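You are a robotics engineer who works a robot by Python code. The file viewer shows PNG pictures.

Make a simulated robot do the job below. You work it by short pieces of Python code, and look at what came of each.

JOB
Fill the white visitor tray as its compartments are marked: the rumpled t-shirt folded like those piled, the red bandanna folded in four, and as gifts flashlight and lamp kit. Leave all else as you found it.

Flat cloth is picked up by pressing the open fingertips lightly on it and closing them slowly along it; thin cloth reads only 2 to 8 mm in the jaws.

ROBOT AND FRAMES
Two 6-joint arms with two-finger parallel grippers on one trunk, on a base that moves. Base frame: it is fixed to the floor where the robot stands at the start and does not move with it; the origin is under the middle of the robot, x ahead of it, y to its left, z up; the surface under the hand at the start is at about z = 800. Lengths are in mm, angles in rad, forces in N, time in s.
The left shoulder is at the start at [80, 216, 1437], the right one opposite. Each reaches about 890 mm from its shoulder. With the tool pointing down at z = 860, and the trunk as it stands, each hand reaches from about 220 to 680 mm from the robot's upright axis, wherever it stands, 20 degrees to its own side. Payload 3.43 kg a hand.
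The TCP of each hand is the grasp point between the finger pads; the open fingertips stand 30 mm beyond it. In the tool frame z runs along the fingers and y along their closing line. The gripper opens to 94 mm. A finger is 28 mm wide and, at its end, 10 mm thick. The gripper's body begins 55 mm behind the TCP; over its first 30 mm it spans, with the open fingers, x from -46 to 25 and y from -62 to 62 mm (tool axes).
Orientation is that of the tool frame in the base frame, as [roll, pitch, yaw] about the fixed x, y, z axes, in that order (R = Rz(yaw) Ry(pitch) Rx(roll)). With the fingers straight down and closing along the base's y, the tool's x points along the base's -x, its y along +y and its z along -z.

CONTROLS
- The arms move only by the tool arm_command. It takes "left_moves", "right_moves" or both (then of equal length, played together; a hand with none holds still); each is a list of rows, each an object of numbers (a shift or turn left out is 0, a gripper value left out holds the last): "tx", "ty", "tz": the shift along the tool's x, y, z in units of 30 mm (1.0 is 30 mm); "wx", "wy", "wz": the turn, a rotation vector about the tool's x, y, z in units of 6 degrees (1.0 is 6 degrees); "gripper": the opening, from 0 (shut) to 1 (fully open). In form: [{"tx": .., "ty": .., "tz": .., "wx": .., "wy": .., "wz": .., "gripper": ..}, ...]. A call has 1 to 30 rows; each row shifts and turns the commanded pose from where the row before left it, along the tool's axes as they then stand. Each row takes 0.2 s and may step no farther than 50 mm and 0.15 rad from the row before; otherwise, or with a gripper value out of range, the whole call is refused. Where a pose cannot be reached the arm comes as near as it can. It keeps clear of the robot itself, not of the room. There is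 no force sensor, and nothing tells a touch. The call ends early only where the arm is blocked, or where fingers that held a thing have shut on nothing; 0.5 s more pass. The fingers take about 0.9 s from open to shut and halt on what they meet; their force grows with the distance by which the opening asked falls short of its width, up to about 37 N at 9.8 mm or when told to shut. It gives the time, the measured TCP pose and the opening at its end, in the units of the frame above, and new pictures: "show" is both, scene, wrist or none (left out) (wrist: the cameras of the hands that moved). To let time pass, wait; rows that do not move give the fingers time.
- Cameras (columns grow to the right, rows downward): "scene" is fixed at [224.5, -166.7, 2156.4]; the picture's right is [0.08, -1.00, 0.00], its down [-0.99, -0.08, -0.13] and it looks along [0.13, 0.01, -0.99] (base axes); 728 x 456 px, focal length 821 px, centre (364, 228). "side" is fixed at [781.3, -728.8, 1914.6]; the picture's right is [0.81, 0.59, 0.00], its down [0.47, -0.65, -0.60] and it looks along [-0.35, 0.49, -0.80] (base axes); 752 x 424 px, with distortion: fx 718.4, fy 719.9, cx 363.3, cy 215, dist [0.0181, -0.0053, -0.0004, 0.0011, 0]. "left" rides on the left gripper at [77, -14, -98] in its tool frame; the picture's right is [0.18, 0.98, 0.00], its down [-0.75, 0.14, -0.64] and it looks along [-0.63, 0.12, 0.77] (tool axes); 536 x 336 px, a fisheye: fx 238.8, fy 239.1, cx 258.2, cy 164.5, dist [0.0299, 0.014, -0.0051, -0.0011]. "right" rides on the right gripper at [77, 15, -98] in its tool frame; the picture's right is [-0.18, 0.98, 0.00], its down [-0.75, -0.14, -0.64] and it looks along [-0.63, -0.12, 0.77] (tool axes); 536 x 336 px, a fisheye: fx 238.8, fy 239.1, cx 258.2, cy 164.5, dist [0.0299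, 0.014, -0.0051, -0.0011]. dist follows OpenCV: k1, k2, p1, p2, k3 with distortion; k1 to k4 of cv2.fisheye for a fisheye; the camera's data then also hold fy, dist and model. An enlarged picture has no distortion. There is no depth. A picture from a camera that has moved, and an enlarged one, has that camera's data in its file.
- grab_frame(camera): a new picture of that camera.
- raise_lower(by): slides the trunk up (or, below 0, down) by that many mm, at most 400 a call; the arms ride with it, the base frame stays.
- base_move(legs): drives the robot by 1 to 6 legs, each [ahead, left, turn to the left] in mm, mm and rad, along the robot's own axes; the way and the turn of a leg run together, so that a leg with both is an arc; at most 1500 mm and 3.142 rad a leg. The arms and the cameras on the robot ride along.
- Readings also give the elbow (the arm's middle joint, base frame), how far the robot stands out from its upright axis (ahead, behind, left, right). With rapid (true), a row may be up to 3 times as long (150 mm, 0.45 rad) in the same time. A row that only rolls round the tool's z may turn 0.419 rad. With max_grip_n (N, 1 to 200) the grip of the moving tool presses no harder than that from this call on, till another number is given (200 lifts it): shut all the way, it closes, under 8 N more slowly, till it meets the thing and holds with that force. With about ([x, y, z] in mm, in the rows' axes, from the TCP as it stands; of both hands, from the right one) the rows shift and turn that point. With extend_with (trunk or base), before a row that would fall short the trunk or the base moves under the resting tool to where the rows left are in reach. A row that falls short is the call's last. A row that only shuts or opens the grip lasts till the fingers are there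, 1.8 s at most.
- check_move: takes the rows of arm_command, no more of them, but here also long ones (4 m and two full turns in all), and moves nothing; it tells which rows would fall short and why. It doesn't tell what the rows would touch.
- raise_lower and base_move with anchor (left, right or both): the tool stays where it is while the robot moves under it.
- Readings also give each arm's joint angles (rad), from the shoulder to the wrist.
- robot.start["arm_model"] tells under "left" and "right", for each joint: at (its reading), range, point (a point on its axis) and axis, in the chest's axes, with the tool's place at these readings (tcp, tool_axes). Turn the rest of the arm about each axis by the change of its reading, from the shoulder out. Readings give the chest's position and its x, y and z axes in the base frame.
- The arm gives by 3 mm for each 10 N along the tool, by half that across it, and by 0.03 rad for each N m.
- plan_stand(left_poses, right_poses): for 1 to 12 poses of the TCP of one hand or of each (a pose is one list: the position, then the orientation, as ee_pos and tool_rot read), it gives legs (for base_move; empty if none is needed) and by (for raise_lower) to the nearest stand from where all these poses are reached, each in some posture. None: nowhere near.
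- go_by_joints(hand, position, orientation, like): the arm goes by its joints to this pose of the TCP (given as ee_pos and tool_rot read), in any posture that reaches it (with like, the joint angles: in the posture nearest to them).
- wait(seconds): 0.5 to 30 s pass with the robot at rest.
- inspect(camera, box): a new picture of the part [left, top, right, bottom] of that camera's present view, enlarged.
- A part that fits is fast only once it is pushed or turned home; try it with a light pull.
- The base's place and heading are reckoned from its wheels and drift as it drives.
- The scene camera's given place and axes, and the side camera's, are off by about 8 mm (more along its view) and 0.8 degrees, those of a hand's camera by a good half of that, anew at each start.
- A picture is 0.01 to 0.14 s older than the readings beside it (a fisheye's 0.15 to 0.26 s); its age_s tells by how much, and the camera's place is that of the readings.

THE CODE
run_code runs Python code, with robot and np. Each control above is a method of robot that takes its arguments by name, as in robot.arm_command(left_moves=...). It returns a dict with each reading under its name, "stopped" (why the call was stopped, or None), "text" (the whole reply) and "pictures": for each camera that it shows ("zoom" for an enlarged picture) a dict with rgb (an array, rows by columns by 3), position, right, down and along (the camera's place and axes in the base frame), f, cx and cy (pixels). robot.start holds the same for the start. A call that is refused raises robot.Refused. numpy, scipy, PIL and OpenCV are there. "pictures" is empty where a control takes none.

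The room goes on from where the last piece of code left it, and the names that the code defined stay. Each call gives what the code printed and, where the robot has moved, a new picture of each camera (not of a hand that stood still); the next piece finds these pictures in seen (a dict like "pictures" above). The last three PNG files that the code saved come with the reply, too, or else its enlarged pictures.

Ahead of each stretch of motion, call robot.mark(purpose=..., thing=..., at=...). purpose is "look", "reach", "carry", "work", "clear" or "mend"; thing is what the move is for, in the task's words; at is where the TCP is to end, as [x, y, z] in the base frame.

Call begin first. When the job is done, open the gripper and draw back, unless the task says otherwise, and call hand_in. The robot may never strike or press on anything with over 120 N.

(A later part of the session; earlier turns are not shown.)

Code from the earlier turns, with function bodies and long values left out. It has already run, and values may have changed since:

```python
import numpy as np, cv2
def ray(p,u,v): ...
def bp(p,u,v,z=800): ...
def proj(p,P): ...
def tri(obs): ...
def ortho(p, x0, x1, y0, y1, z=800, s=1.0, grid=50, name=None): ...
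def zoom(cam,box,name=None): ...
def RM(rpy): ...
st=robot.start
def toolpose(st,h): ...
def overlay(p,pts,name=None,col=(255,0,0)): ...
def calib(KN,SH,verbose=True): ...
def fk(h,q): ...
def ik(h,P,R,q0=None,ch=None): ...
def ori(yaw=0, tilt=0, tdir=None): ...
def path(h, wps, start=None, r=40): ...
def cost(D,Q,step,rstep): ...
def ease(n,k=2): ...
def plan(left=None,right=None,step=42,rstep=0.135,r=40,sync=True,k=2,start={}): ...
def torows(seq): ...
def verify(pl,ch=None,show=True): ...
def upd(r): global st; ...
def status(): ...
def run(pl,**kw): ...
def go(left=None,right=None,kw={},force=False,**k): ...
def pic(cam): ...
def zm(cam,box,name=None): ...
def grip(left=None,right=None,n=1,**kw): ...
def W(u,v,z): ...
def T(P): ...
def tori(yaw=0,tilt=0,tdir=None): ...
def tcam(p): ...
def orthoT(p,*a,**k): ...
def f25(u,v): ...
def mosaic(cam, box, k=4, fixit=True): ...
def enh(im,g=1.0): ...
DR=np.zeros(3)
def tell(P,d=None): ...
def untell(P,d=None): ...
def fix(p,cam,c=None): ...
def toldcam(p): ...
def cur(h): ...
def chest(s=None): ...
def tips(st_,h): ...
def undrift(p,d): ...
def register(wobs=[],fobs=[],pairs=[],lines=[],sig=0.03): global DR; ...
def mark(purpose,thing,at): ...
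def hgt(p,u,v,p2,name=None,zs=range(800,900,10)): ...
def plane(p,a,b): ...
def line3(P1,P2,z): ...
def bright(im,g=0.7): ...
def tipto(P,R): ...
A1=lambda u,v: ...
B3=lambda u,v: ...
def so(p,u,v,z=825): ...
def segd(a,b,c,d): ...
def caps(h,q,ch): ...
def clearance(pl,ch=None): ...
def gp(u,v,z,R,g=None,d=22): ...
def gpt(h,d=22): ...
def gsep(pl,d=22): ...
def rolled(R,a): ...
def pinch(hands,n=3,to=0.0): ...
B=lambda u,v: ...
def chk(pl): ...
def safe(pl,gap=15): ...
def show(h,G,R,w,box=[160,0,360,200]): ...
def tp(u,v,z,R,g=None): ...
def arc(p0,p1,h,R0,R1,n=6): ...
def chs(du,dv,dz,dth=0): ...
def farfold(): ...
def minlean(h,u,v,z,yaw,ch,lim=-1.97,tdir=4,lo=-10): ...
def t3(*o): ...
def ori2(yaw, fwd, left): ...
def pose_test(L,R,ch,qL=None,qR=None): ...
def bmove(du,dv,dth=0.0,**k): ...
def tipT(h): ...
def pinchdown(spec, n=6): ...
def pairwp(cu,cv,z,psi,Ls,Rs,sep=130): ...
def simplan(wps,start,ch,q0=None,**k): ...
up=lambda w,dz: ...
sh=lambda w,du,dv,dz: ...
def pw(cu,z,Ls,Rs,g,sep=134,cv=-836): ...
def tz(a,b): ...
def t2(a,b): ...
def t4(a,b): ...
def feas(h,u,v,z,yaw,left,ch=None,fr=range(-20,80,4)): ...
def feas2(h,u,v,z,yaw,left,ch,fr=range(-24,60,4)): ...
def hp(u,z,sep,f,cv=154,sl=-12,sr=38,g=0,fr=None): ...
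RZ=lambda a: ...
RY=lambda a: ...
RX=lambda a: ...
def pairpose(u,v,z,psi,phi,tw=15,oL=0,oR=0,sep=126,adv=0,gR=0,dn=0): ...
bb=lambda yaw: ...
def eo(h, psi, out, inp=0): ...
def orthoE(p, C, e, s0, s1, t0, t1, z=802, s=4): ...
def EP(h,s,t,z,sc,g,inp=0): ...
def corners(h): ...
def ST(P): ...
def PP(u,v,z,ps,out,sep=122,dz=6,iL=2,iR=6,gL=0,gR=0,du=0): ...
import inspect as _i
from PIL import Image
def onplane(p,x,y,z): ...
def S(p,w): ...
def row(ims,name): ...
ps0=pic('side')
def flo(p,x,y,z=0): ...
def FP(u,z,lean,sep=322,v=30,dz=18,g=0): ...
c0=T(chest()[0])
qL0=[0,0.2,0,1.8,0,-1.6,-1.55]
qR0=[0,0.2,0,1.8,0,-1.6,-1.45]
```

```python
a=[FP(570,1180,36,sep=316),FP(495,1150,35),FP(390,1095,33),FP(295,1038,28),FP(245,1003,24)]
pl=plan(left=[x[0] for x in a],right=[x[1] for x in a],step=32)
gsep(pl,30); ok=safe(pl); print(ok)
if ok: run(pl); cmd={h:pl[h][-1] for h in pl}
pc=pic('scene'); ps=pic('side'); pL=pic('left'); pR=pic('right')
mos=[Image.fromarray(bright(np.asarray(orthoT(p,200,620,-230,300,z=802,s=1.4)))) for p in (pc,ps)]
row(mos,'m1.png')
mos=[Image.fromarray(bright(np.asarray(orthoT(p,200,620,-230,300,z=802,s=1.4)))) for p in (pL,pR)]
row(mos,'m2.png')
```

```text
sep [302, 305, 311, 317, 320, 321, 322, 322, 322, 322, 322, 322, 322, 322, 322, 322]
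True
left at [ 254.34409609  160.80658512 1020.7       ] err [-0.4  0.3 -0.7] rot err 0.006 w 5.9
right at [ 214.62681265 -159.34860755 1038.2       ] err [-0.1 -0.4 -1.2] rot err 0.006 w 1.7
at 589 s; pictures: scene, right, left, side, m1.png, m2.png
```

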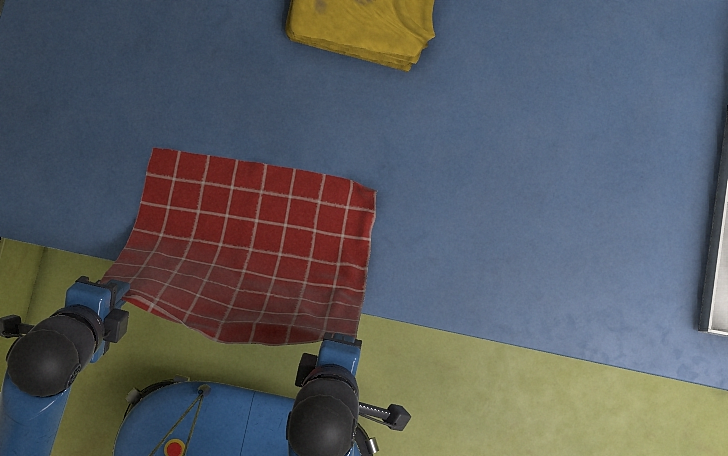

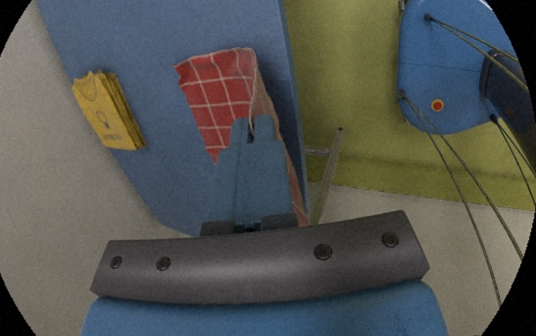

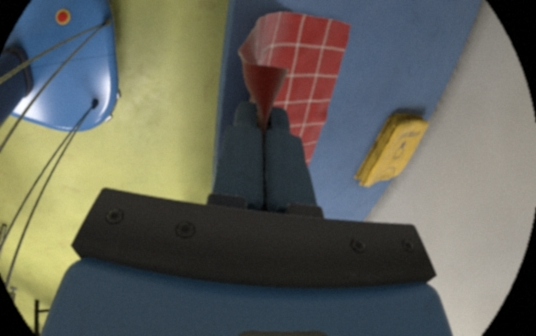

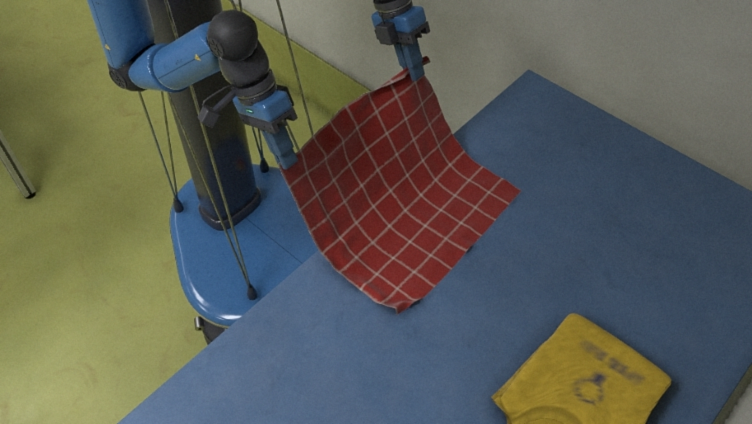

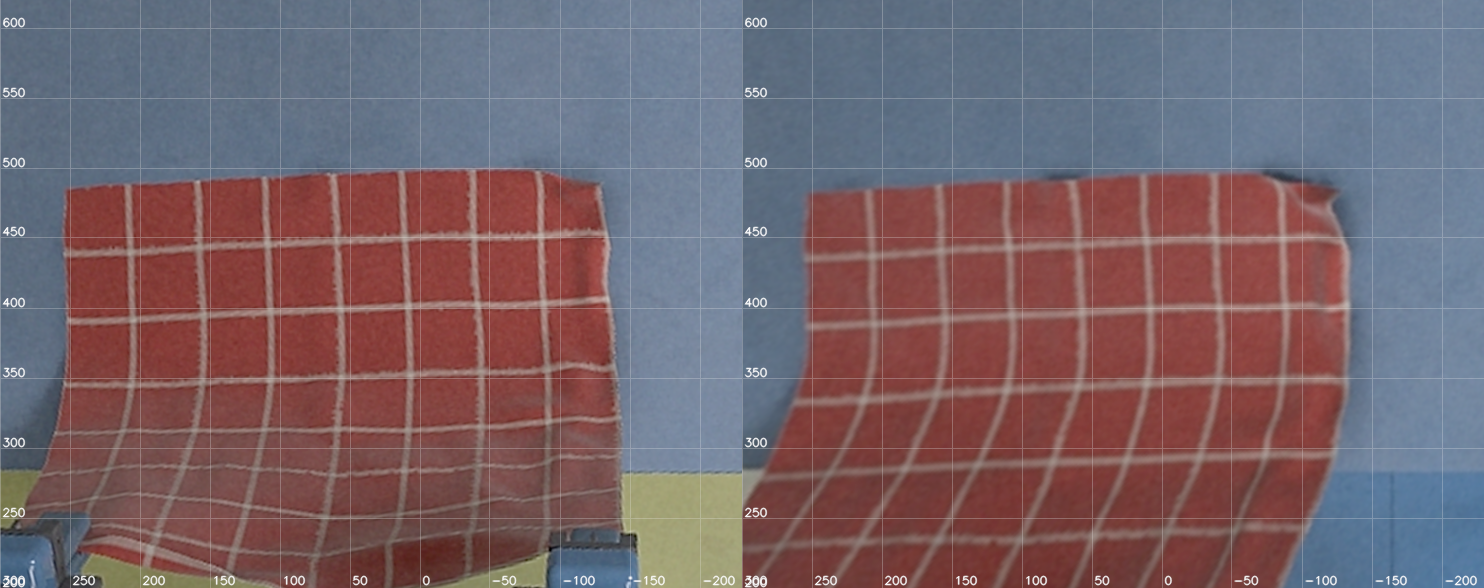

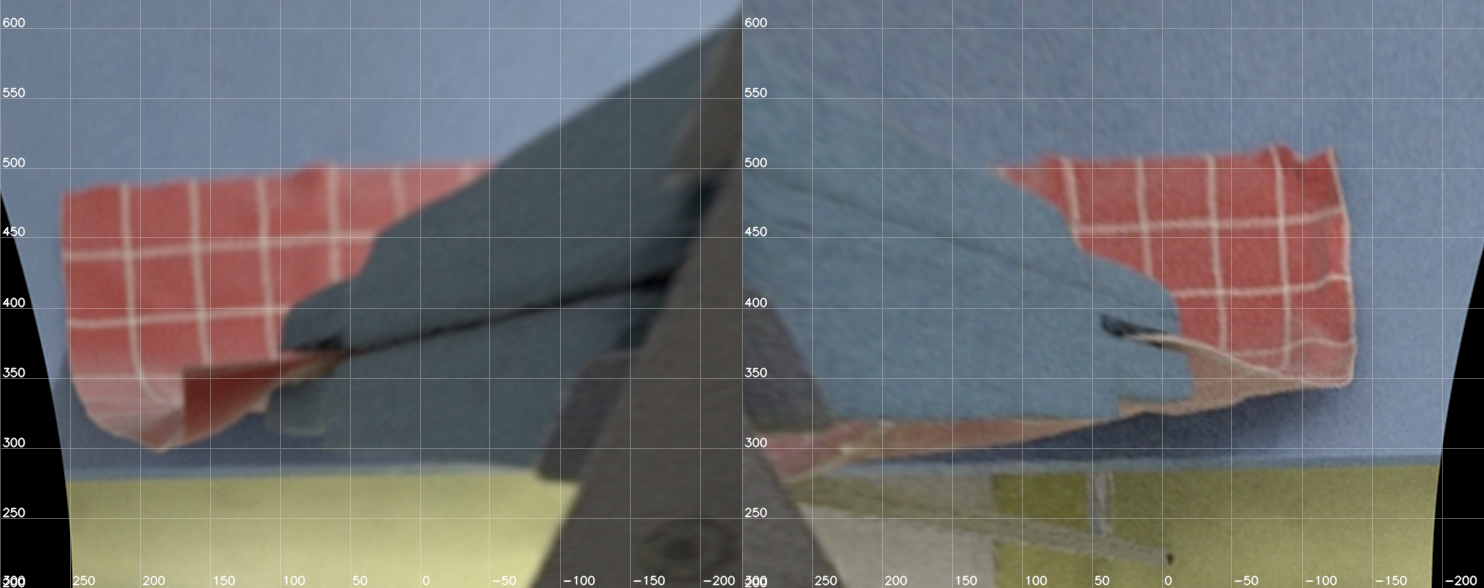

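```python
def xing(p,u,v,z=802,h=14,it=2):
    for _ in range(it):
        o=np.asarray(orthoT(p,u-h,u+h,v-h,v+h,z=z,s=4,grid=10000)).astype(float)
        g=o[...,1]/(o[...,0]+1); g=g-np.median(g)
        r=np.median(g,1); c=np.median(g,0)
        def cen(a):
            a=np.clip(a-0.5*a.max(),0,None); return (a*(np.arange(len(a))+.5)).sum()/a.sum()/4
        u,v=u+h-cen(r),v+h-cen(c)
    return np.array([u,v])
pcz=zm('scene',[120,130,400,300]); psz=zm('side',[300,130,540,330]); pLz=zm('left',[260,0,380,120]); pRz=zm('right',[160,30,270,140])
ob=[]
for p,pts in((pLz,[(440,207),(443,158),(445,110),(393,205),(395,156)]),(pRz,[(452,-87),(451,-38),(449,10),(403,-40),(402,8)])):
    for q in pts:
        a=xing(pcz,*q); b=xing(psz,*q); c=xing(p,q[0]+(5 if p is pRz else 0),q[1]); print(a.round(1),b.round(1),c.round(1))
        P=W(*((a+b)/2),802); ob.append((P,p,*proj(p,W(*c,802))))
old=DR.copy(); register(wobs=ob); print(tipT('left'),tipT('right'))
```

```text
[431.9 206.2] [431.4 207. ] [433.3 208. ]
[435.2 157.1] [434.7 157.6] [437.8 159.1]
[437.4 108.4] [436.8 109. ] [441.5 109.9]
[383.6 204.5] [382.9 205.6] [385.3 205. ]
[386.5 154.2] [386.1 155. ] [416.2 157.3]
[443.7 -86.8] [443.4 -86.3] [454.9 -84.4]
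[443.  -38.8] [442.7 -38.4] [452.9 -36.2]
[442.1  10.5] [441.5  11.1] [451.1  13.7]
[394.5 -41.5] [394.3 -41.1] [404.1 -40.5]
[393.3   7.9] [393.1   8.4] [400.3  29.9]
drift [-12.5509  -4.2134   0.0752] [  0.4  -0.5   0.5  -0.1   0.7  -0.8   0.   -0.4 -24.    1.5   0.4   0.1   0.5  -0.2   1.   -0.5   0.1  -0.1  -5.6 -17.7   1. ]
[242.4 195.2 993.4] [ 232.8 -127.  1010.8]
at 592 s; pictures: 1188_zoom.png, 1189_zoom.png, 1190_zoom.png
```

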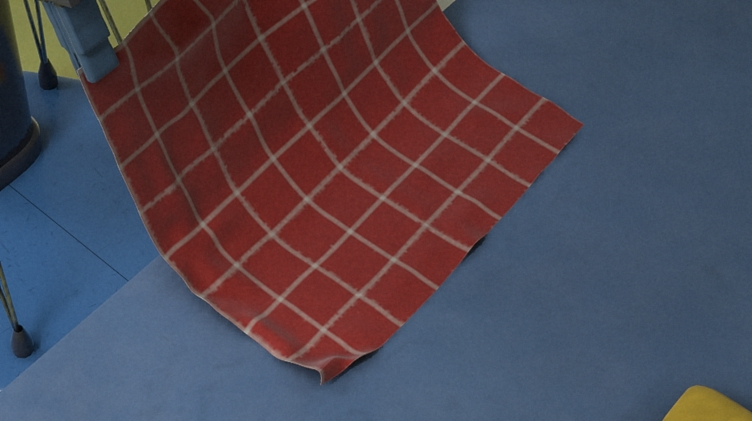

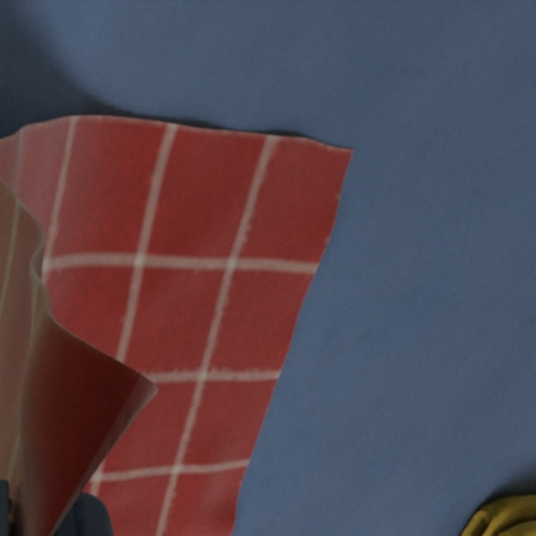

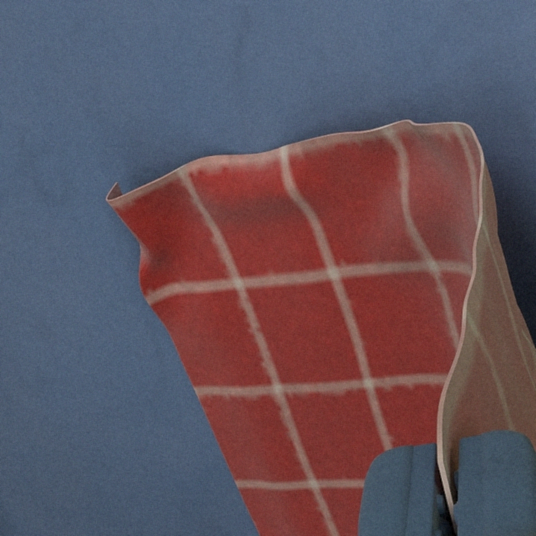

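```python
pc2=pic('scene')
for q in [(436,207),(440,108),(447,-87)]:
    print(xing(pc,*q).round(1),xing(pcz,*q).round(1),xing(pc2,*q).round(1))
ob2=[o for i,o in enumerate(ob) if i not in(4,9)]; register(wobs=ob2); print(tipT('left'),tipT('right'))
```

```text
[440.3 206.9] [431.9 206.3] [429.4 207.5]
[445.7 109.1] [437.4 108.4] [435.1 109.6]
[451.8 -86.2] [443.7 -86.8] [441.9 -85.6]
drift [-12.4117  -5.5177   0.0777] [ 0.1 -0.3  0.3  0.1  0.6 -0.6 -0.4 -0.  -0.  -0.1  0.2 -0.3  0.8 -0.6 -0.2 -0.4  0.1]
[242.7 195.9 993.4] [ 232.2 -126.3 1010.8]
at 595 s; pictures: none, as the robot has not moved
```

```python
psL=zm('side',[375,45,455,125]); psR=zm('side',[260,125,340,205]); pcL=zm('scene',[90,250,200,330]); pcR=zm('scene',[280,300,390,380])
def dr(p,h):
    o=np.ascontiguousarray(bright(p['rgb'])); t,R=cur(h); w=st[h+'_gripper_width']/2
    for x in(-14,14):
        for y in(-w-10,0,w+10):
            q=proj(p,t+R@np.array([x,y,30])); cv2.circle(o,(int(q[0]),int(q[1])),3,(0,255,0),-1)
    return Image.fromarray(o)
row([dr(psL,'left'),dr(psR,'right')],'m1.png'); row([dr(pcL,'left'),dr(pcR,'right')],'m2.png')
```

```text
at 598 s; pictures: m1.png, m2.png
```

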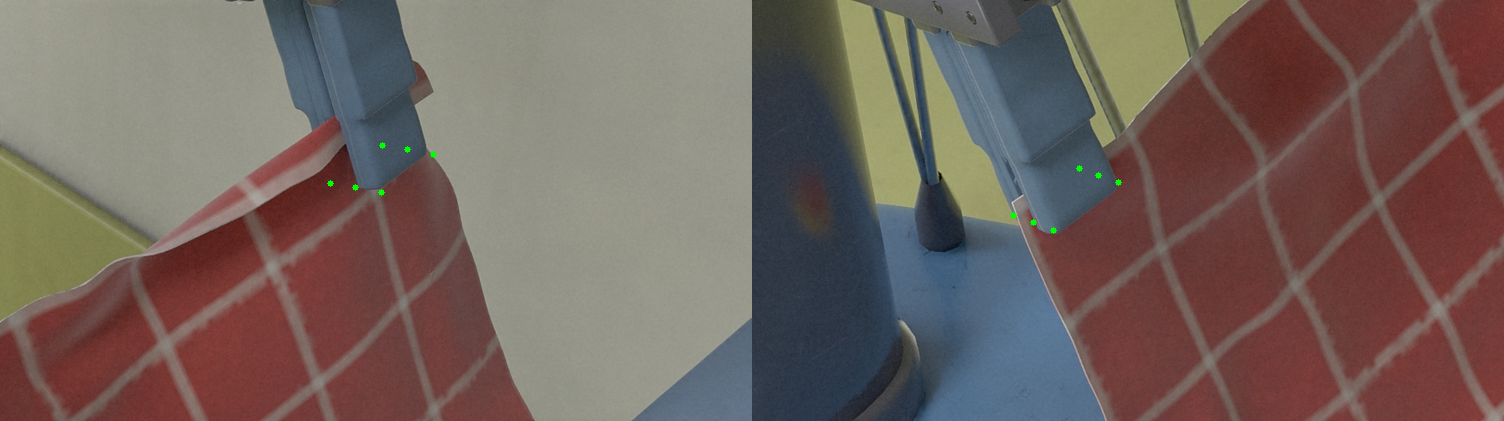

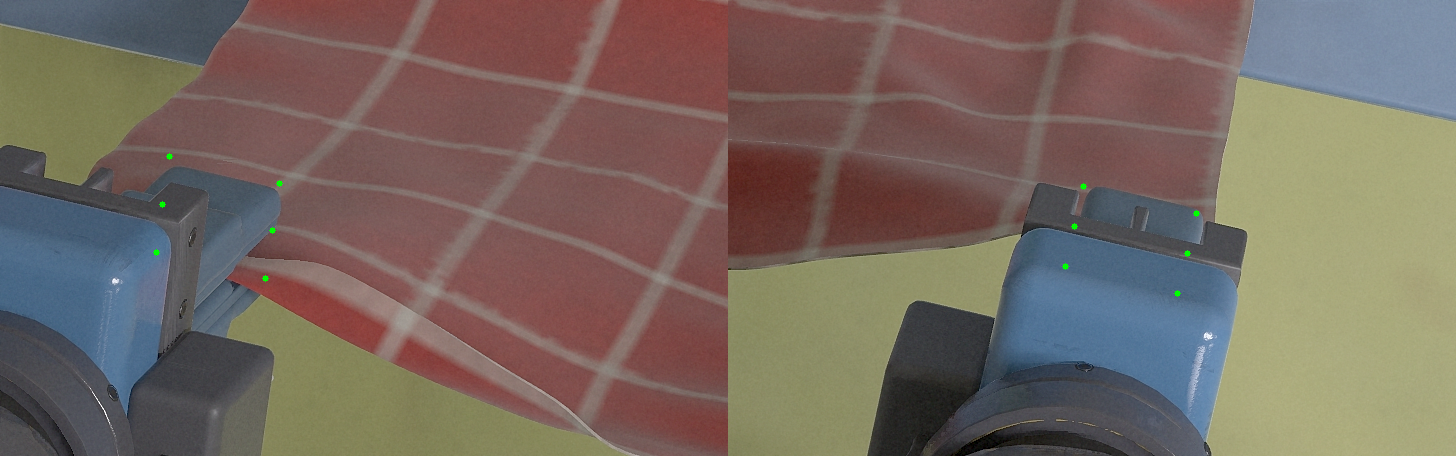

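```python
pc3=pic('scene')
for q in [(429,207),(435,108),(442,-87)]:
    print(xing(pc2,*q).round(1),xing(pc3,*q).round(1))
ps3=zm('side',[260,50,540,330]); pcz=zm('scene',[90,140,400,350])
o=np.ascontiguousarray(bright(ps3['rgb'])); Image.fromarray(o).resize((1504,int(1504*o.shape[0]/o.shape[1]))).save('m1.png')
o=np.ascontiguousarray(bright(pcz['rgb'])); Image.fromarray(o).resize((1456,912)).save('m2.png')
```

```text
[429.5 207.5] [426.5 208. ]
[435.1 109.6] [432.2 110.2]
[441.9 -85.6] [439.4 -85.2]
at 601 s; pictures: m1.png, m2.png
```

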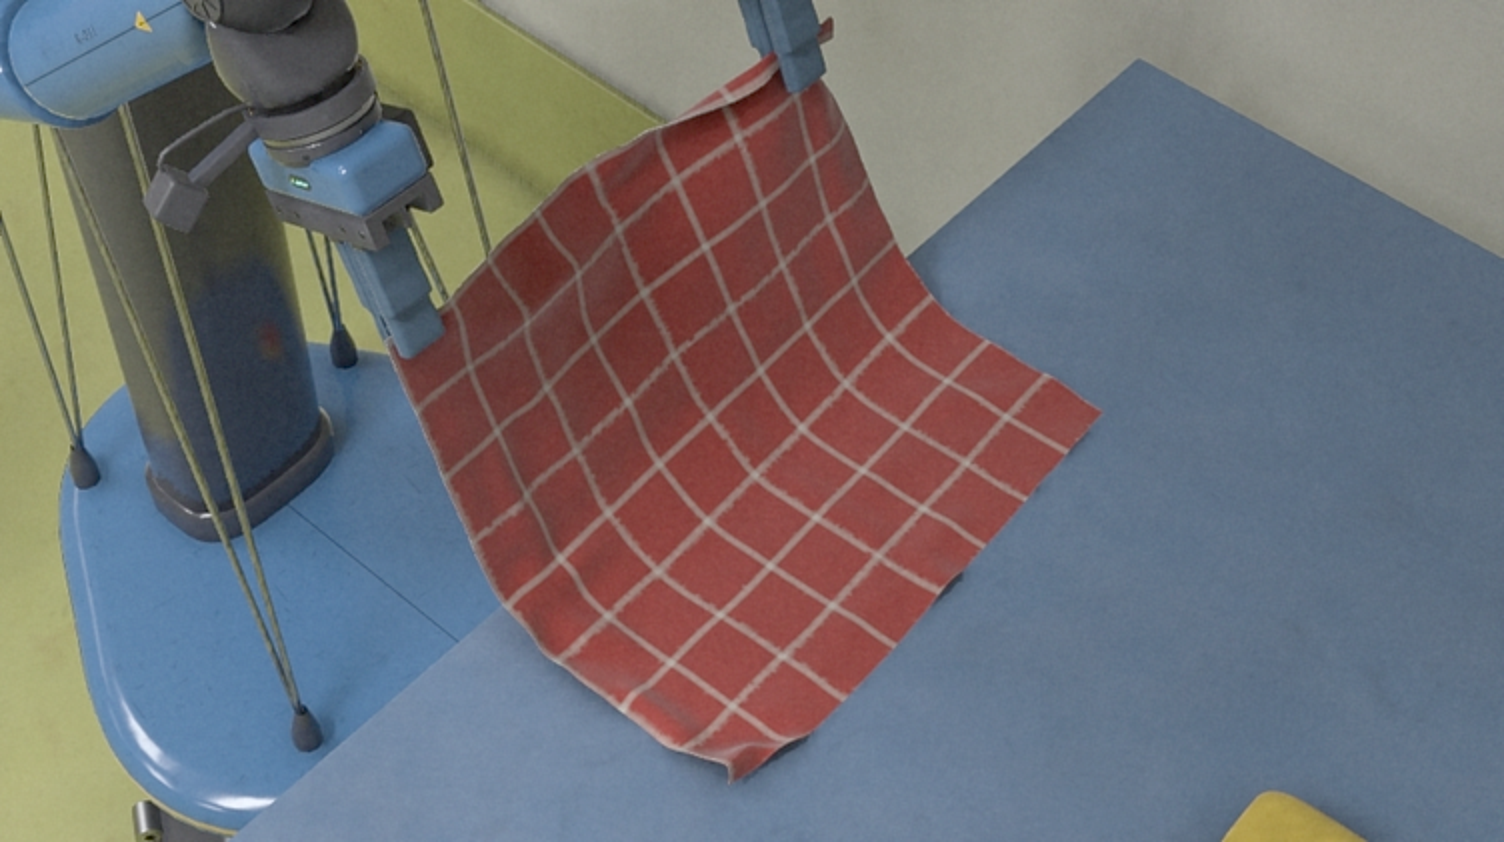

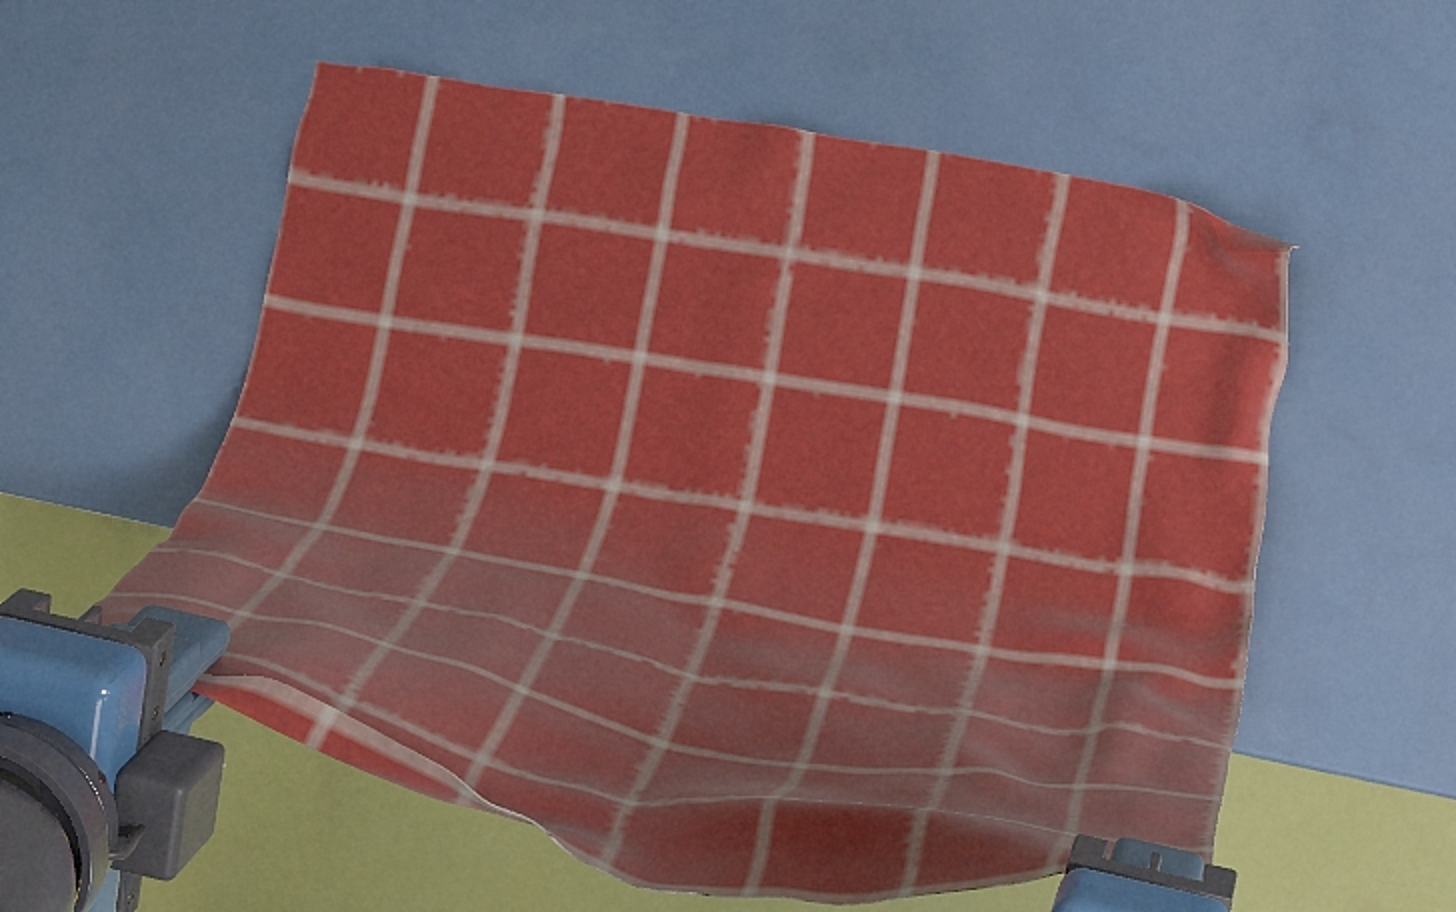

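```python
def F2(uL,zL,uR,zR,lean,vL=214,vR=-113,g=0):
    return tp(uL,vL,zL,eo('left',-90,lean,0),g),tp(uR,vR,zR,eo('right',-90,lean,0),g)
a=[F2(184,979,176,1012,17)]
p1=plan(left=[x[0] for x in a],right=[x[1] for x in a],step=24)
b=[F2(255,958,255,991,10),F2(302,917,302,950,4),F2(345,875,360,892,-2),F2(378,842,405,848,-5)]
p2=plan(left=[x[0] for x in b],right=[x[1] for x in b],step=32,start={h:p1[h][-1][:2] for h in p1})
pl={h:p1[h]+p2[h][1:] for h in p1}
gsep(pl,30); ok=safe(pl); print(ok,len(pl['left']))
if ok:
    run(pl); cmd={h:pl[h][-1] for h in pl}
    pc=zm('scene',[110,150,410,340]); ps=zm('side',[290,120,520,320]); pL=pic('left'); pR=pic('right')
    row([Image.fromarray(bright(np.asarray(orthoT(p,200,500,-190,310,z=802,s=1.5)))) for p in (pc,ps)],'m1.png')
    row([Image.fromarray(bright(np.asarray(orthoT(pL,220,480,130,300,z=802,s=3)))),Image.fromarray(bright(np.asarray(orthoT(pR,220,480,-190,-20,z=802,s=3))))],'m2.png')
    S(ps,1400).save('m3.png')
```

```text
sep [322, 323, 324, 326, 328, 328, 328, 328, 328, 328, 328, 328, 328, 327, 327, 327, 328, 328]
left rows 17 maxerr 0.0 bad [] qmin [-0.3  -0.29  0.    1.28 -0.11 -1.98 -1.45] qmax [-0.11  0.38  0.    2.49  0.01 -1.75 -1.32] dq 0.13 elbow end [ 112.  241. 1084.]
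right rows 17 maxerr 13.9 bad [5, 6, 7, 8, 9, 10, 11] qmin [-0.23 -0.26  0.    1.15 -0.07 -2.01 -1.48] qmax [-0.09  0.48  0.    2.57  0.01 -1.71 -1.39] dq 0.17 elbow end [  89. -153. 1101.]
CHECK: right hand would fall short: row 4, 5, 7, 8, 9 (row 4: joint 3, 5 at its end (1 is at the shoulder); short by 5.0 mm and 0.017 rad; another posture of the arm reaches the last pose; with extend_with the robot looks for a place from which the rows are in reach)
False 18
at 603 s; pictures: scene, side
```

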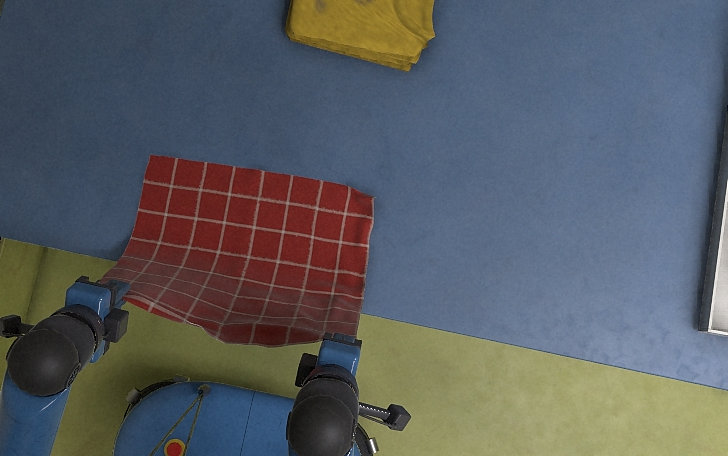

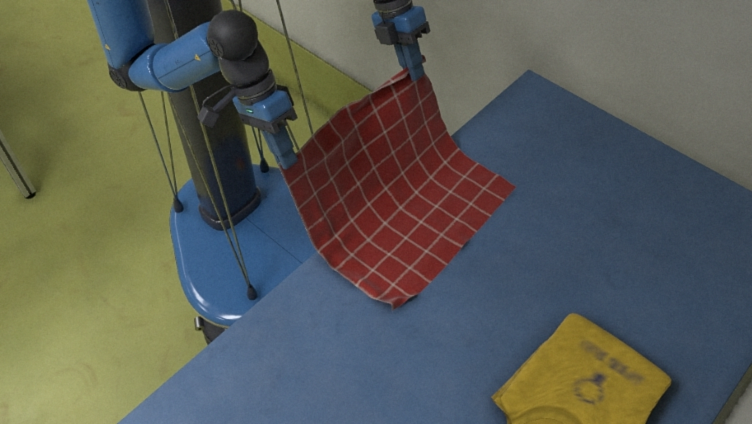

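```python
mark('work','red bandanna',W(405,-113,878))
bmove(-30,0)
a=[F2(185,977,178,1010,21)]
p1=plan(left=[x[0] for x in a],right=[x[1] for x in a],step=20)
b=[F2(255,958,255,991,17),F2(302,917,302,950,10),F2(345,875,360,892,2),F2(378,842,405,848,-3)]
p2=plan(left=[x[0] for x in b],right=[x[1] for x in b],step=32,start={h:p1[h][-1][:2] for h in p1})
pl={h:p1[h]+p2[h][1:] for h in p1}
gsep(pl,30); ok=safe(pl); print(ok,len(pl['left']))
if ok:
    run(pl); cmd={h:pl[h][-1] for h in pl}
    pc=zm('scene',[110,150,410,340]); ps=zm('side',[290,120,520,320]); pL=pic('left'); pR=pic('right')
    row([Image.fromarray(bright(np.asarray(orthoT(p,200,500,-190,310,z=802,s=1.5)))) for p in (pc,ps)],'m1.png')
    row([Image.fromarray(bright(np.asarray(orthoT(pL,220,480,130,300,z=802,s=3)))),Image.fromarray(bright(np.asarray(orthoT(pR,220,480,-190,-20,z=802,s=3))))],'m2.png')
    S(ps,1400).save('m3.png')
```

```text
stopped None chest [-202.7   59.3 1405.9] t 604.9
sep [322, 323, 327, 328, 328, 328, 328, 328, 328, 328, 328, 327, 327, 327, 328, 328]
True 16
left at [405.95928009 165.08773072 869.9       ] err [ 2.7 -0.  -2.1] rot err 0.006 w 5.9
right at [ 392.48668912 -163.65888796  875.9       ] err [ 3.1 -0.9 -2.1] rot err 0.003 w 1.7
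at 610 s; pictures: scene, right, left, side, m1.png, m2.png, m3.png
```

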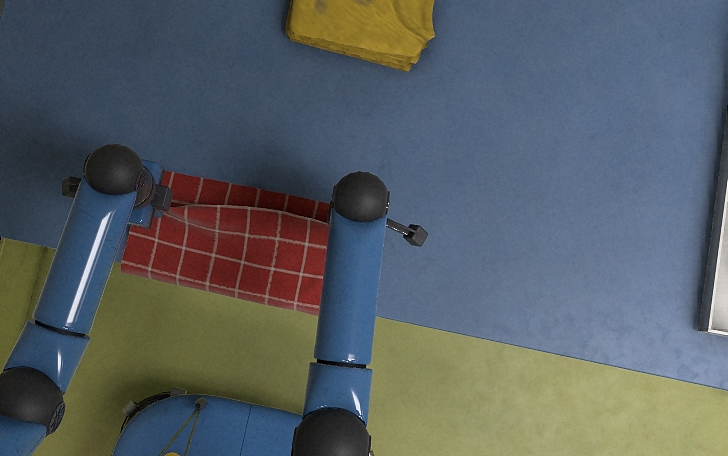

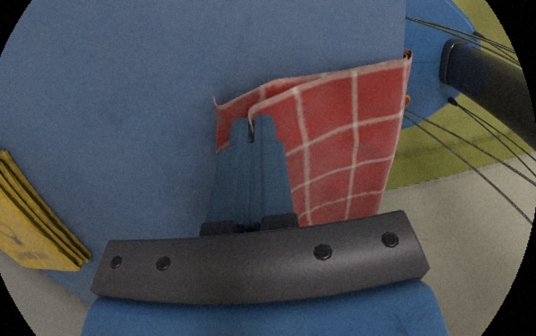

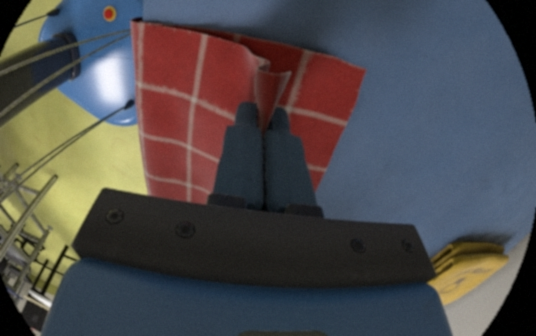

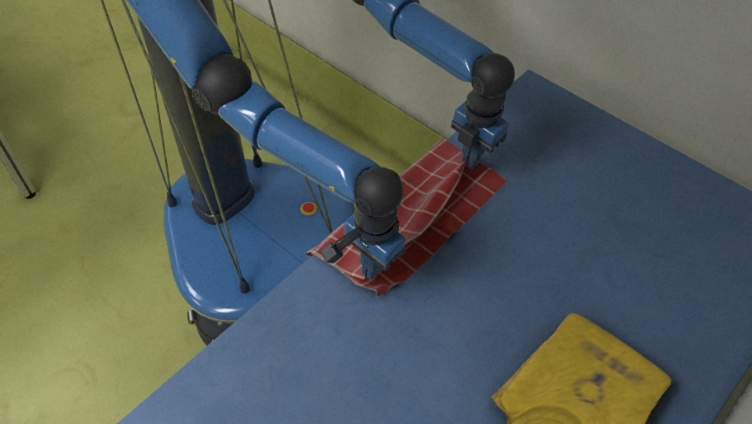

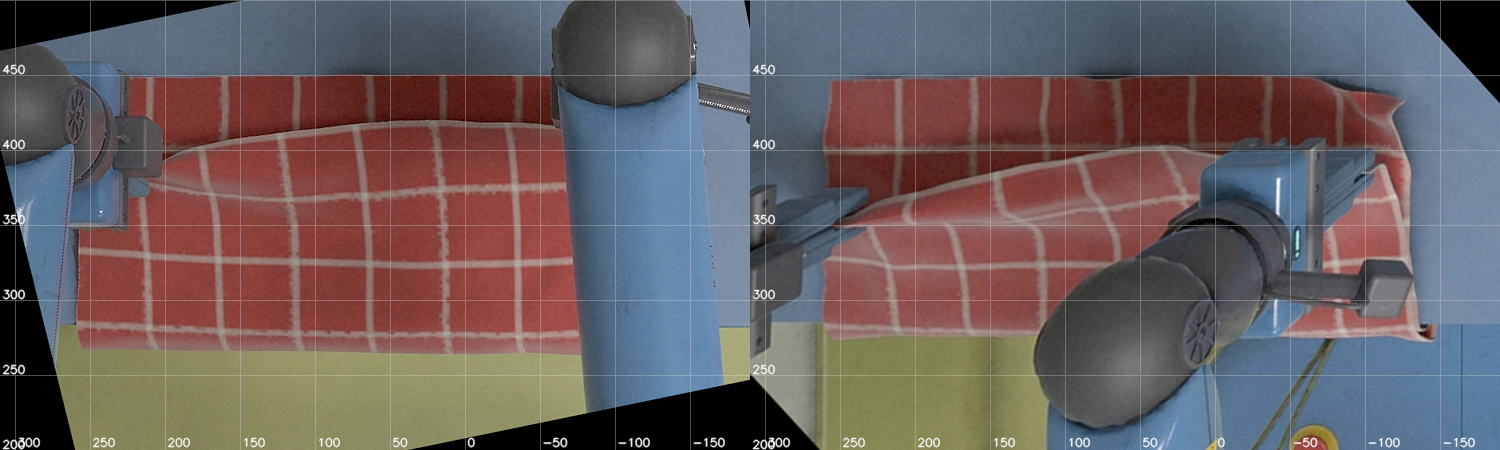

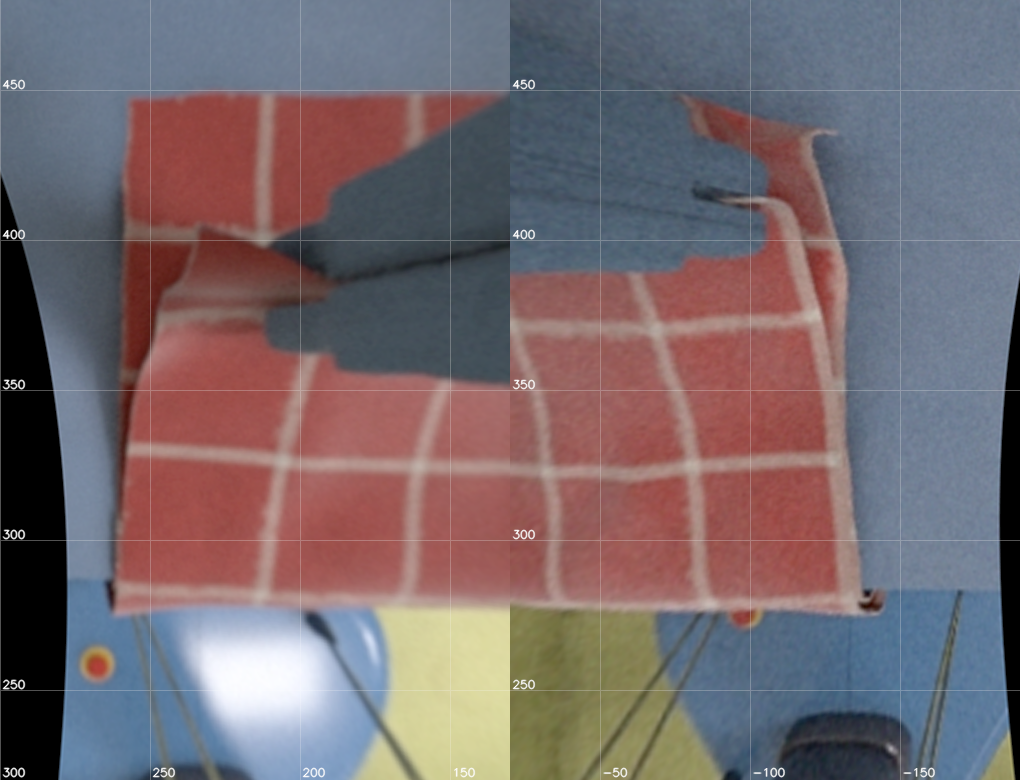

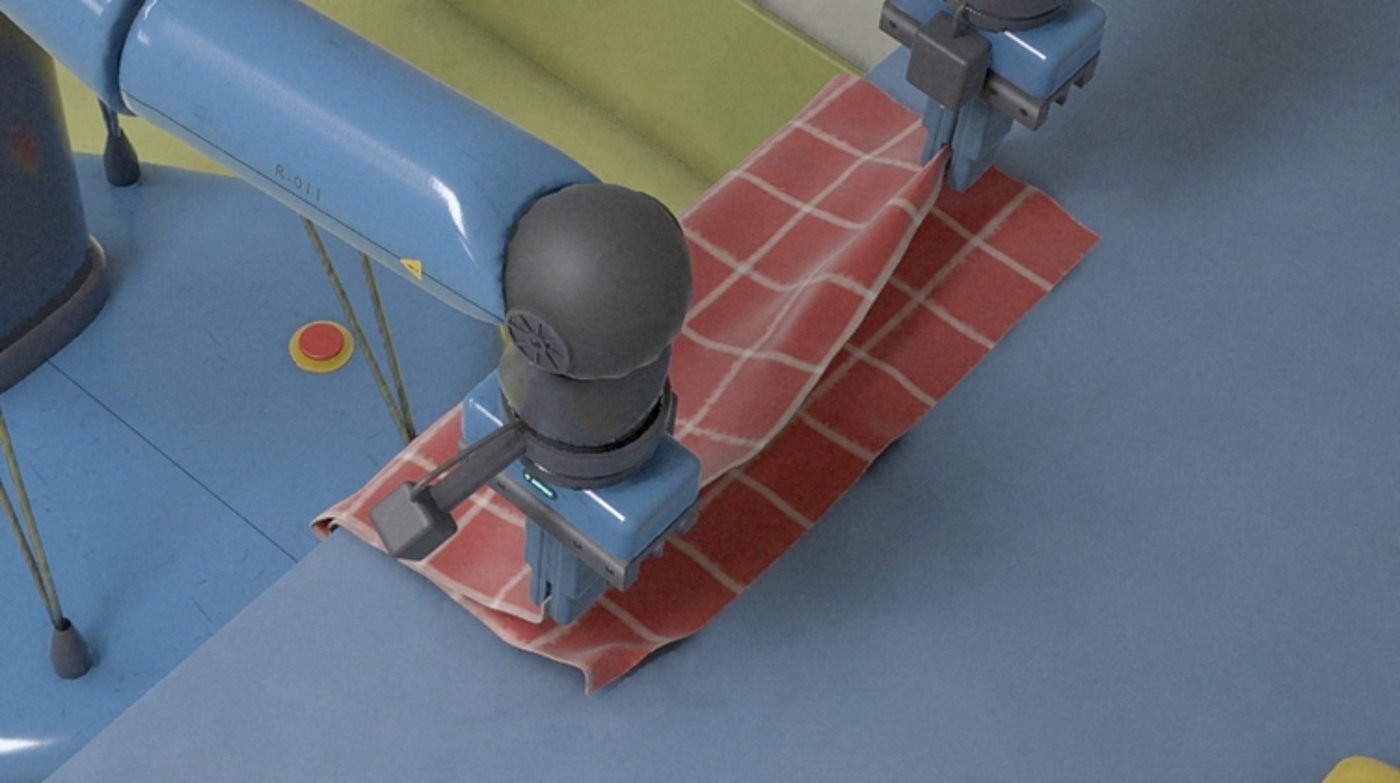

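```python
a=[F2(396,828,426,832,-3,vL=215),F2(406,812,437,815,-3,vL=215.5)]
p1=plan(left=[x[0] for x in a],right=[x[1] for x in a],step=18)
b=[F2(414,824,445,827,-1,vL=215.5,g=0.36),F2(432,872,458,872,6,vL=218,vR=-108,g=0.4)]
p2=plan(left=[x[0] for x in b],right=[x[1] for x in b],step=26,r=10,start={h:p1[h][-1][:2] for h in p1})
pl={h:p1[h]+[(p1[h][-1][0],p1[h][-1][1],0.34)]+[(x[0],x[1],max(x[2],0.36)) for x in p2[h][1:]] for h in p1}
ok=safe(pl); print(ok,len(pl['left']))
if ok:
    mark('work','red bandanna',W(437,-113,845))
    n1=len(p1['left'])
    run({h:pl[h][:n1] for h in pl})
    mark('clear','red bandanna',W(455,-108,902))
    run({h:pl[h][n1-1:] for h in pl}); cmd={h:pl[h][-1] for h in pl}
    pc=zm('scene',[110,150,410,340]); ps=zm('side',[290,120,520,320]); pL=pic('left'); pR=pic('right')
    row([Image.fromarray(bright(np.asarray(orthoT(p,200,500,-190,310,z=802,s=1.5)))) for p in (pc,ps)],'m1.png')
    row([Image.fromarray(bright(np.asarray(orthoT(pL,220,480,130,300,z=802,s=3)))),Image.fromarray(bright(np.asarray(orthoT(pR,220,480,-190,-20,z=802,s=3))))],'m2.png')
    S(ps,1400).save('m3.png')
```

```text
True 12
left at [430.51477733 162.27213927 841.7       ] err [-0.7 -0.8 -0.3] rot err 0.004 w 5.9
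right at [ 420.27135314 -166.2245156   844.8       ] err [-0.8  0.5 -0.2] rot err 0.002 w 1.7
left at [452.57259067 162.1586905  901.3       ] err [-0.1 -0.8 -0.5] rot err 0.003 w 36.0
right at [ 437.23933572 -163.43389432  901.2       ] err [-0.6  0.3 -0.6] rot err 0.008 w 37.6
at 617 s; pictures: scene, right, left, side, m1.png, m2.png, m3.png
```

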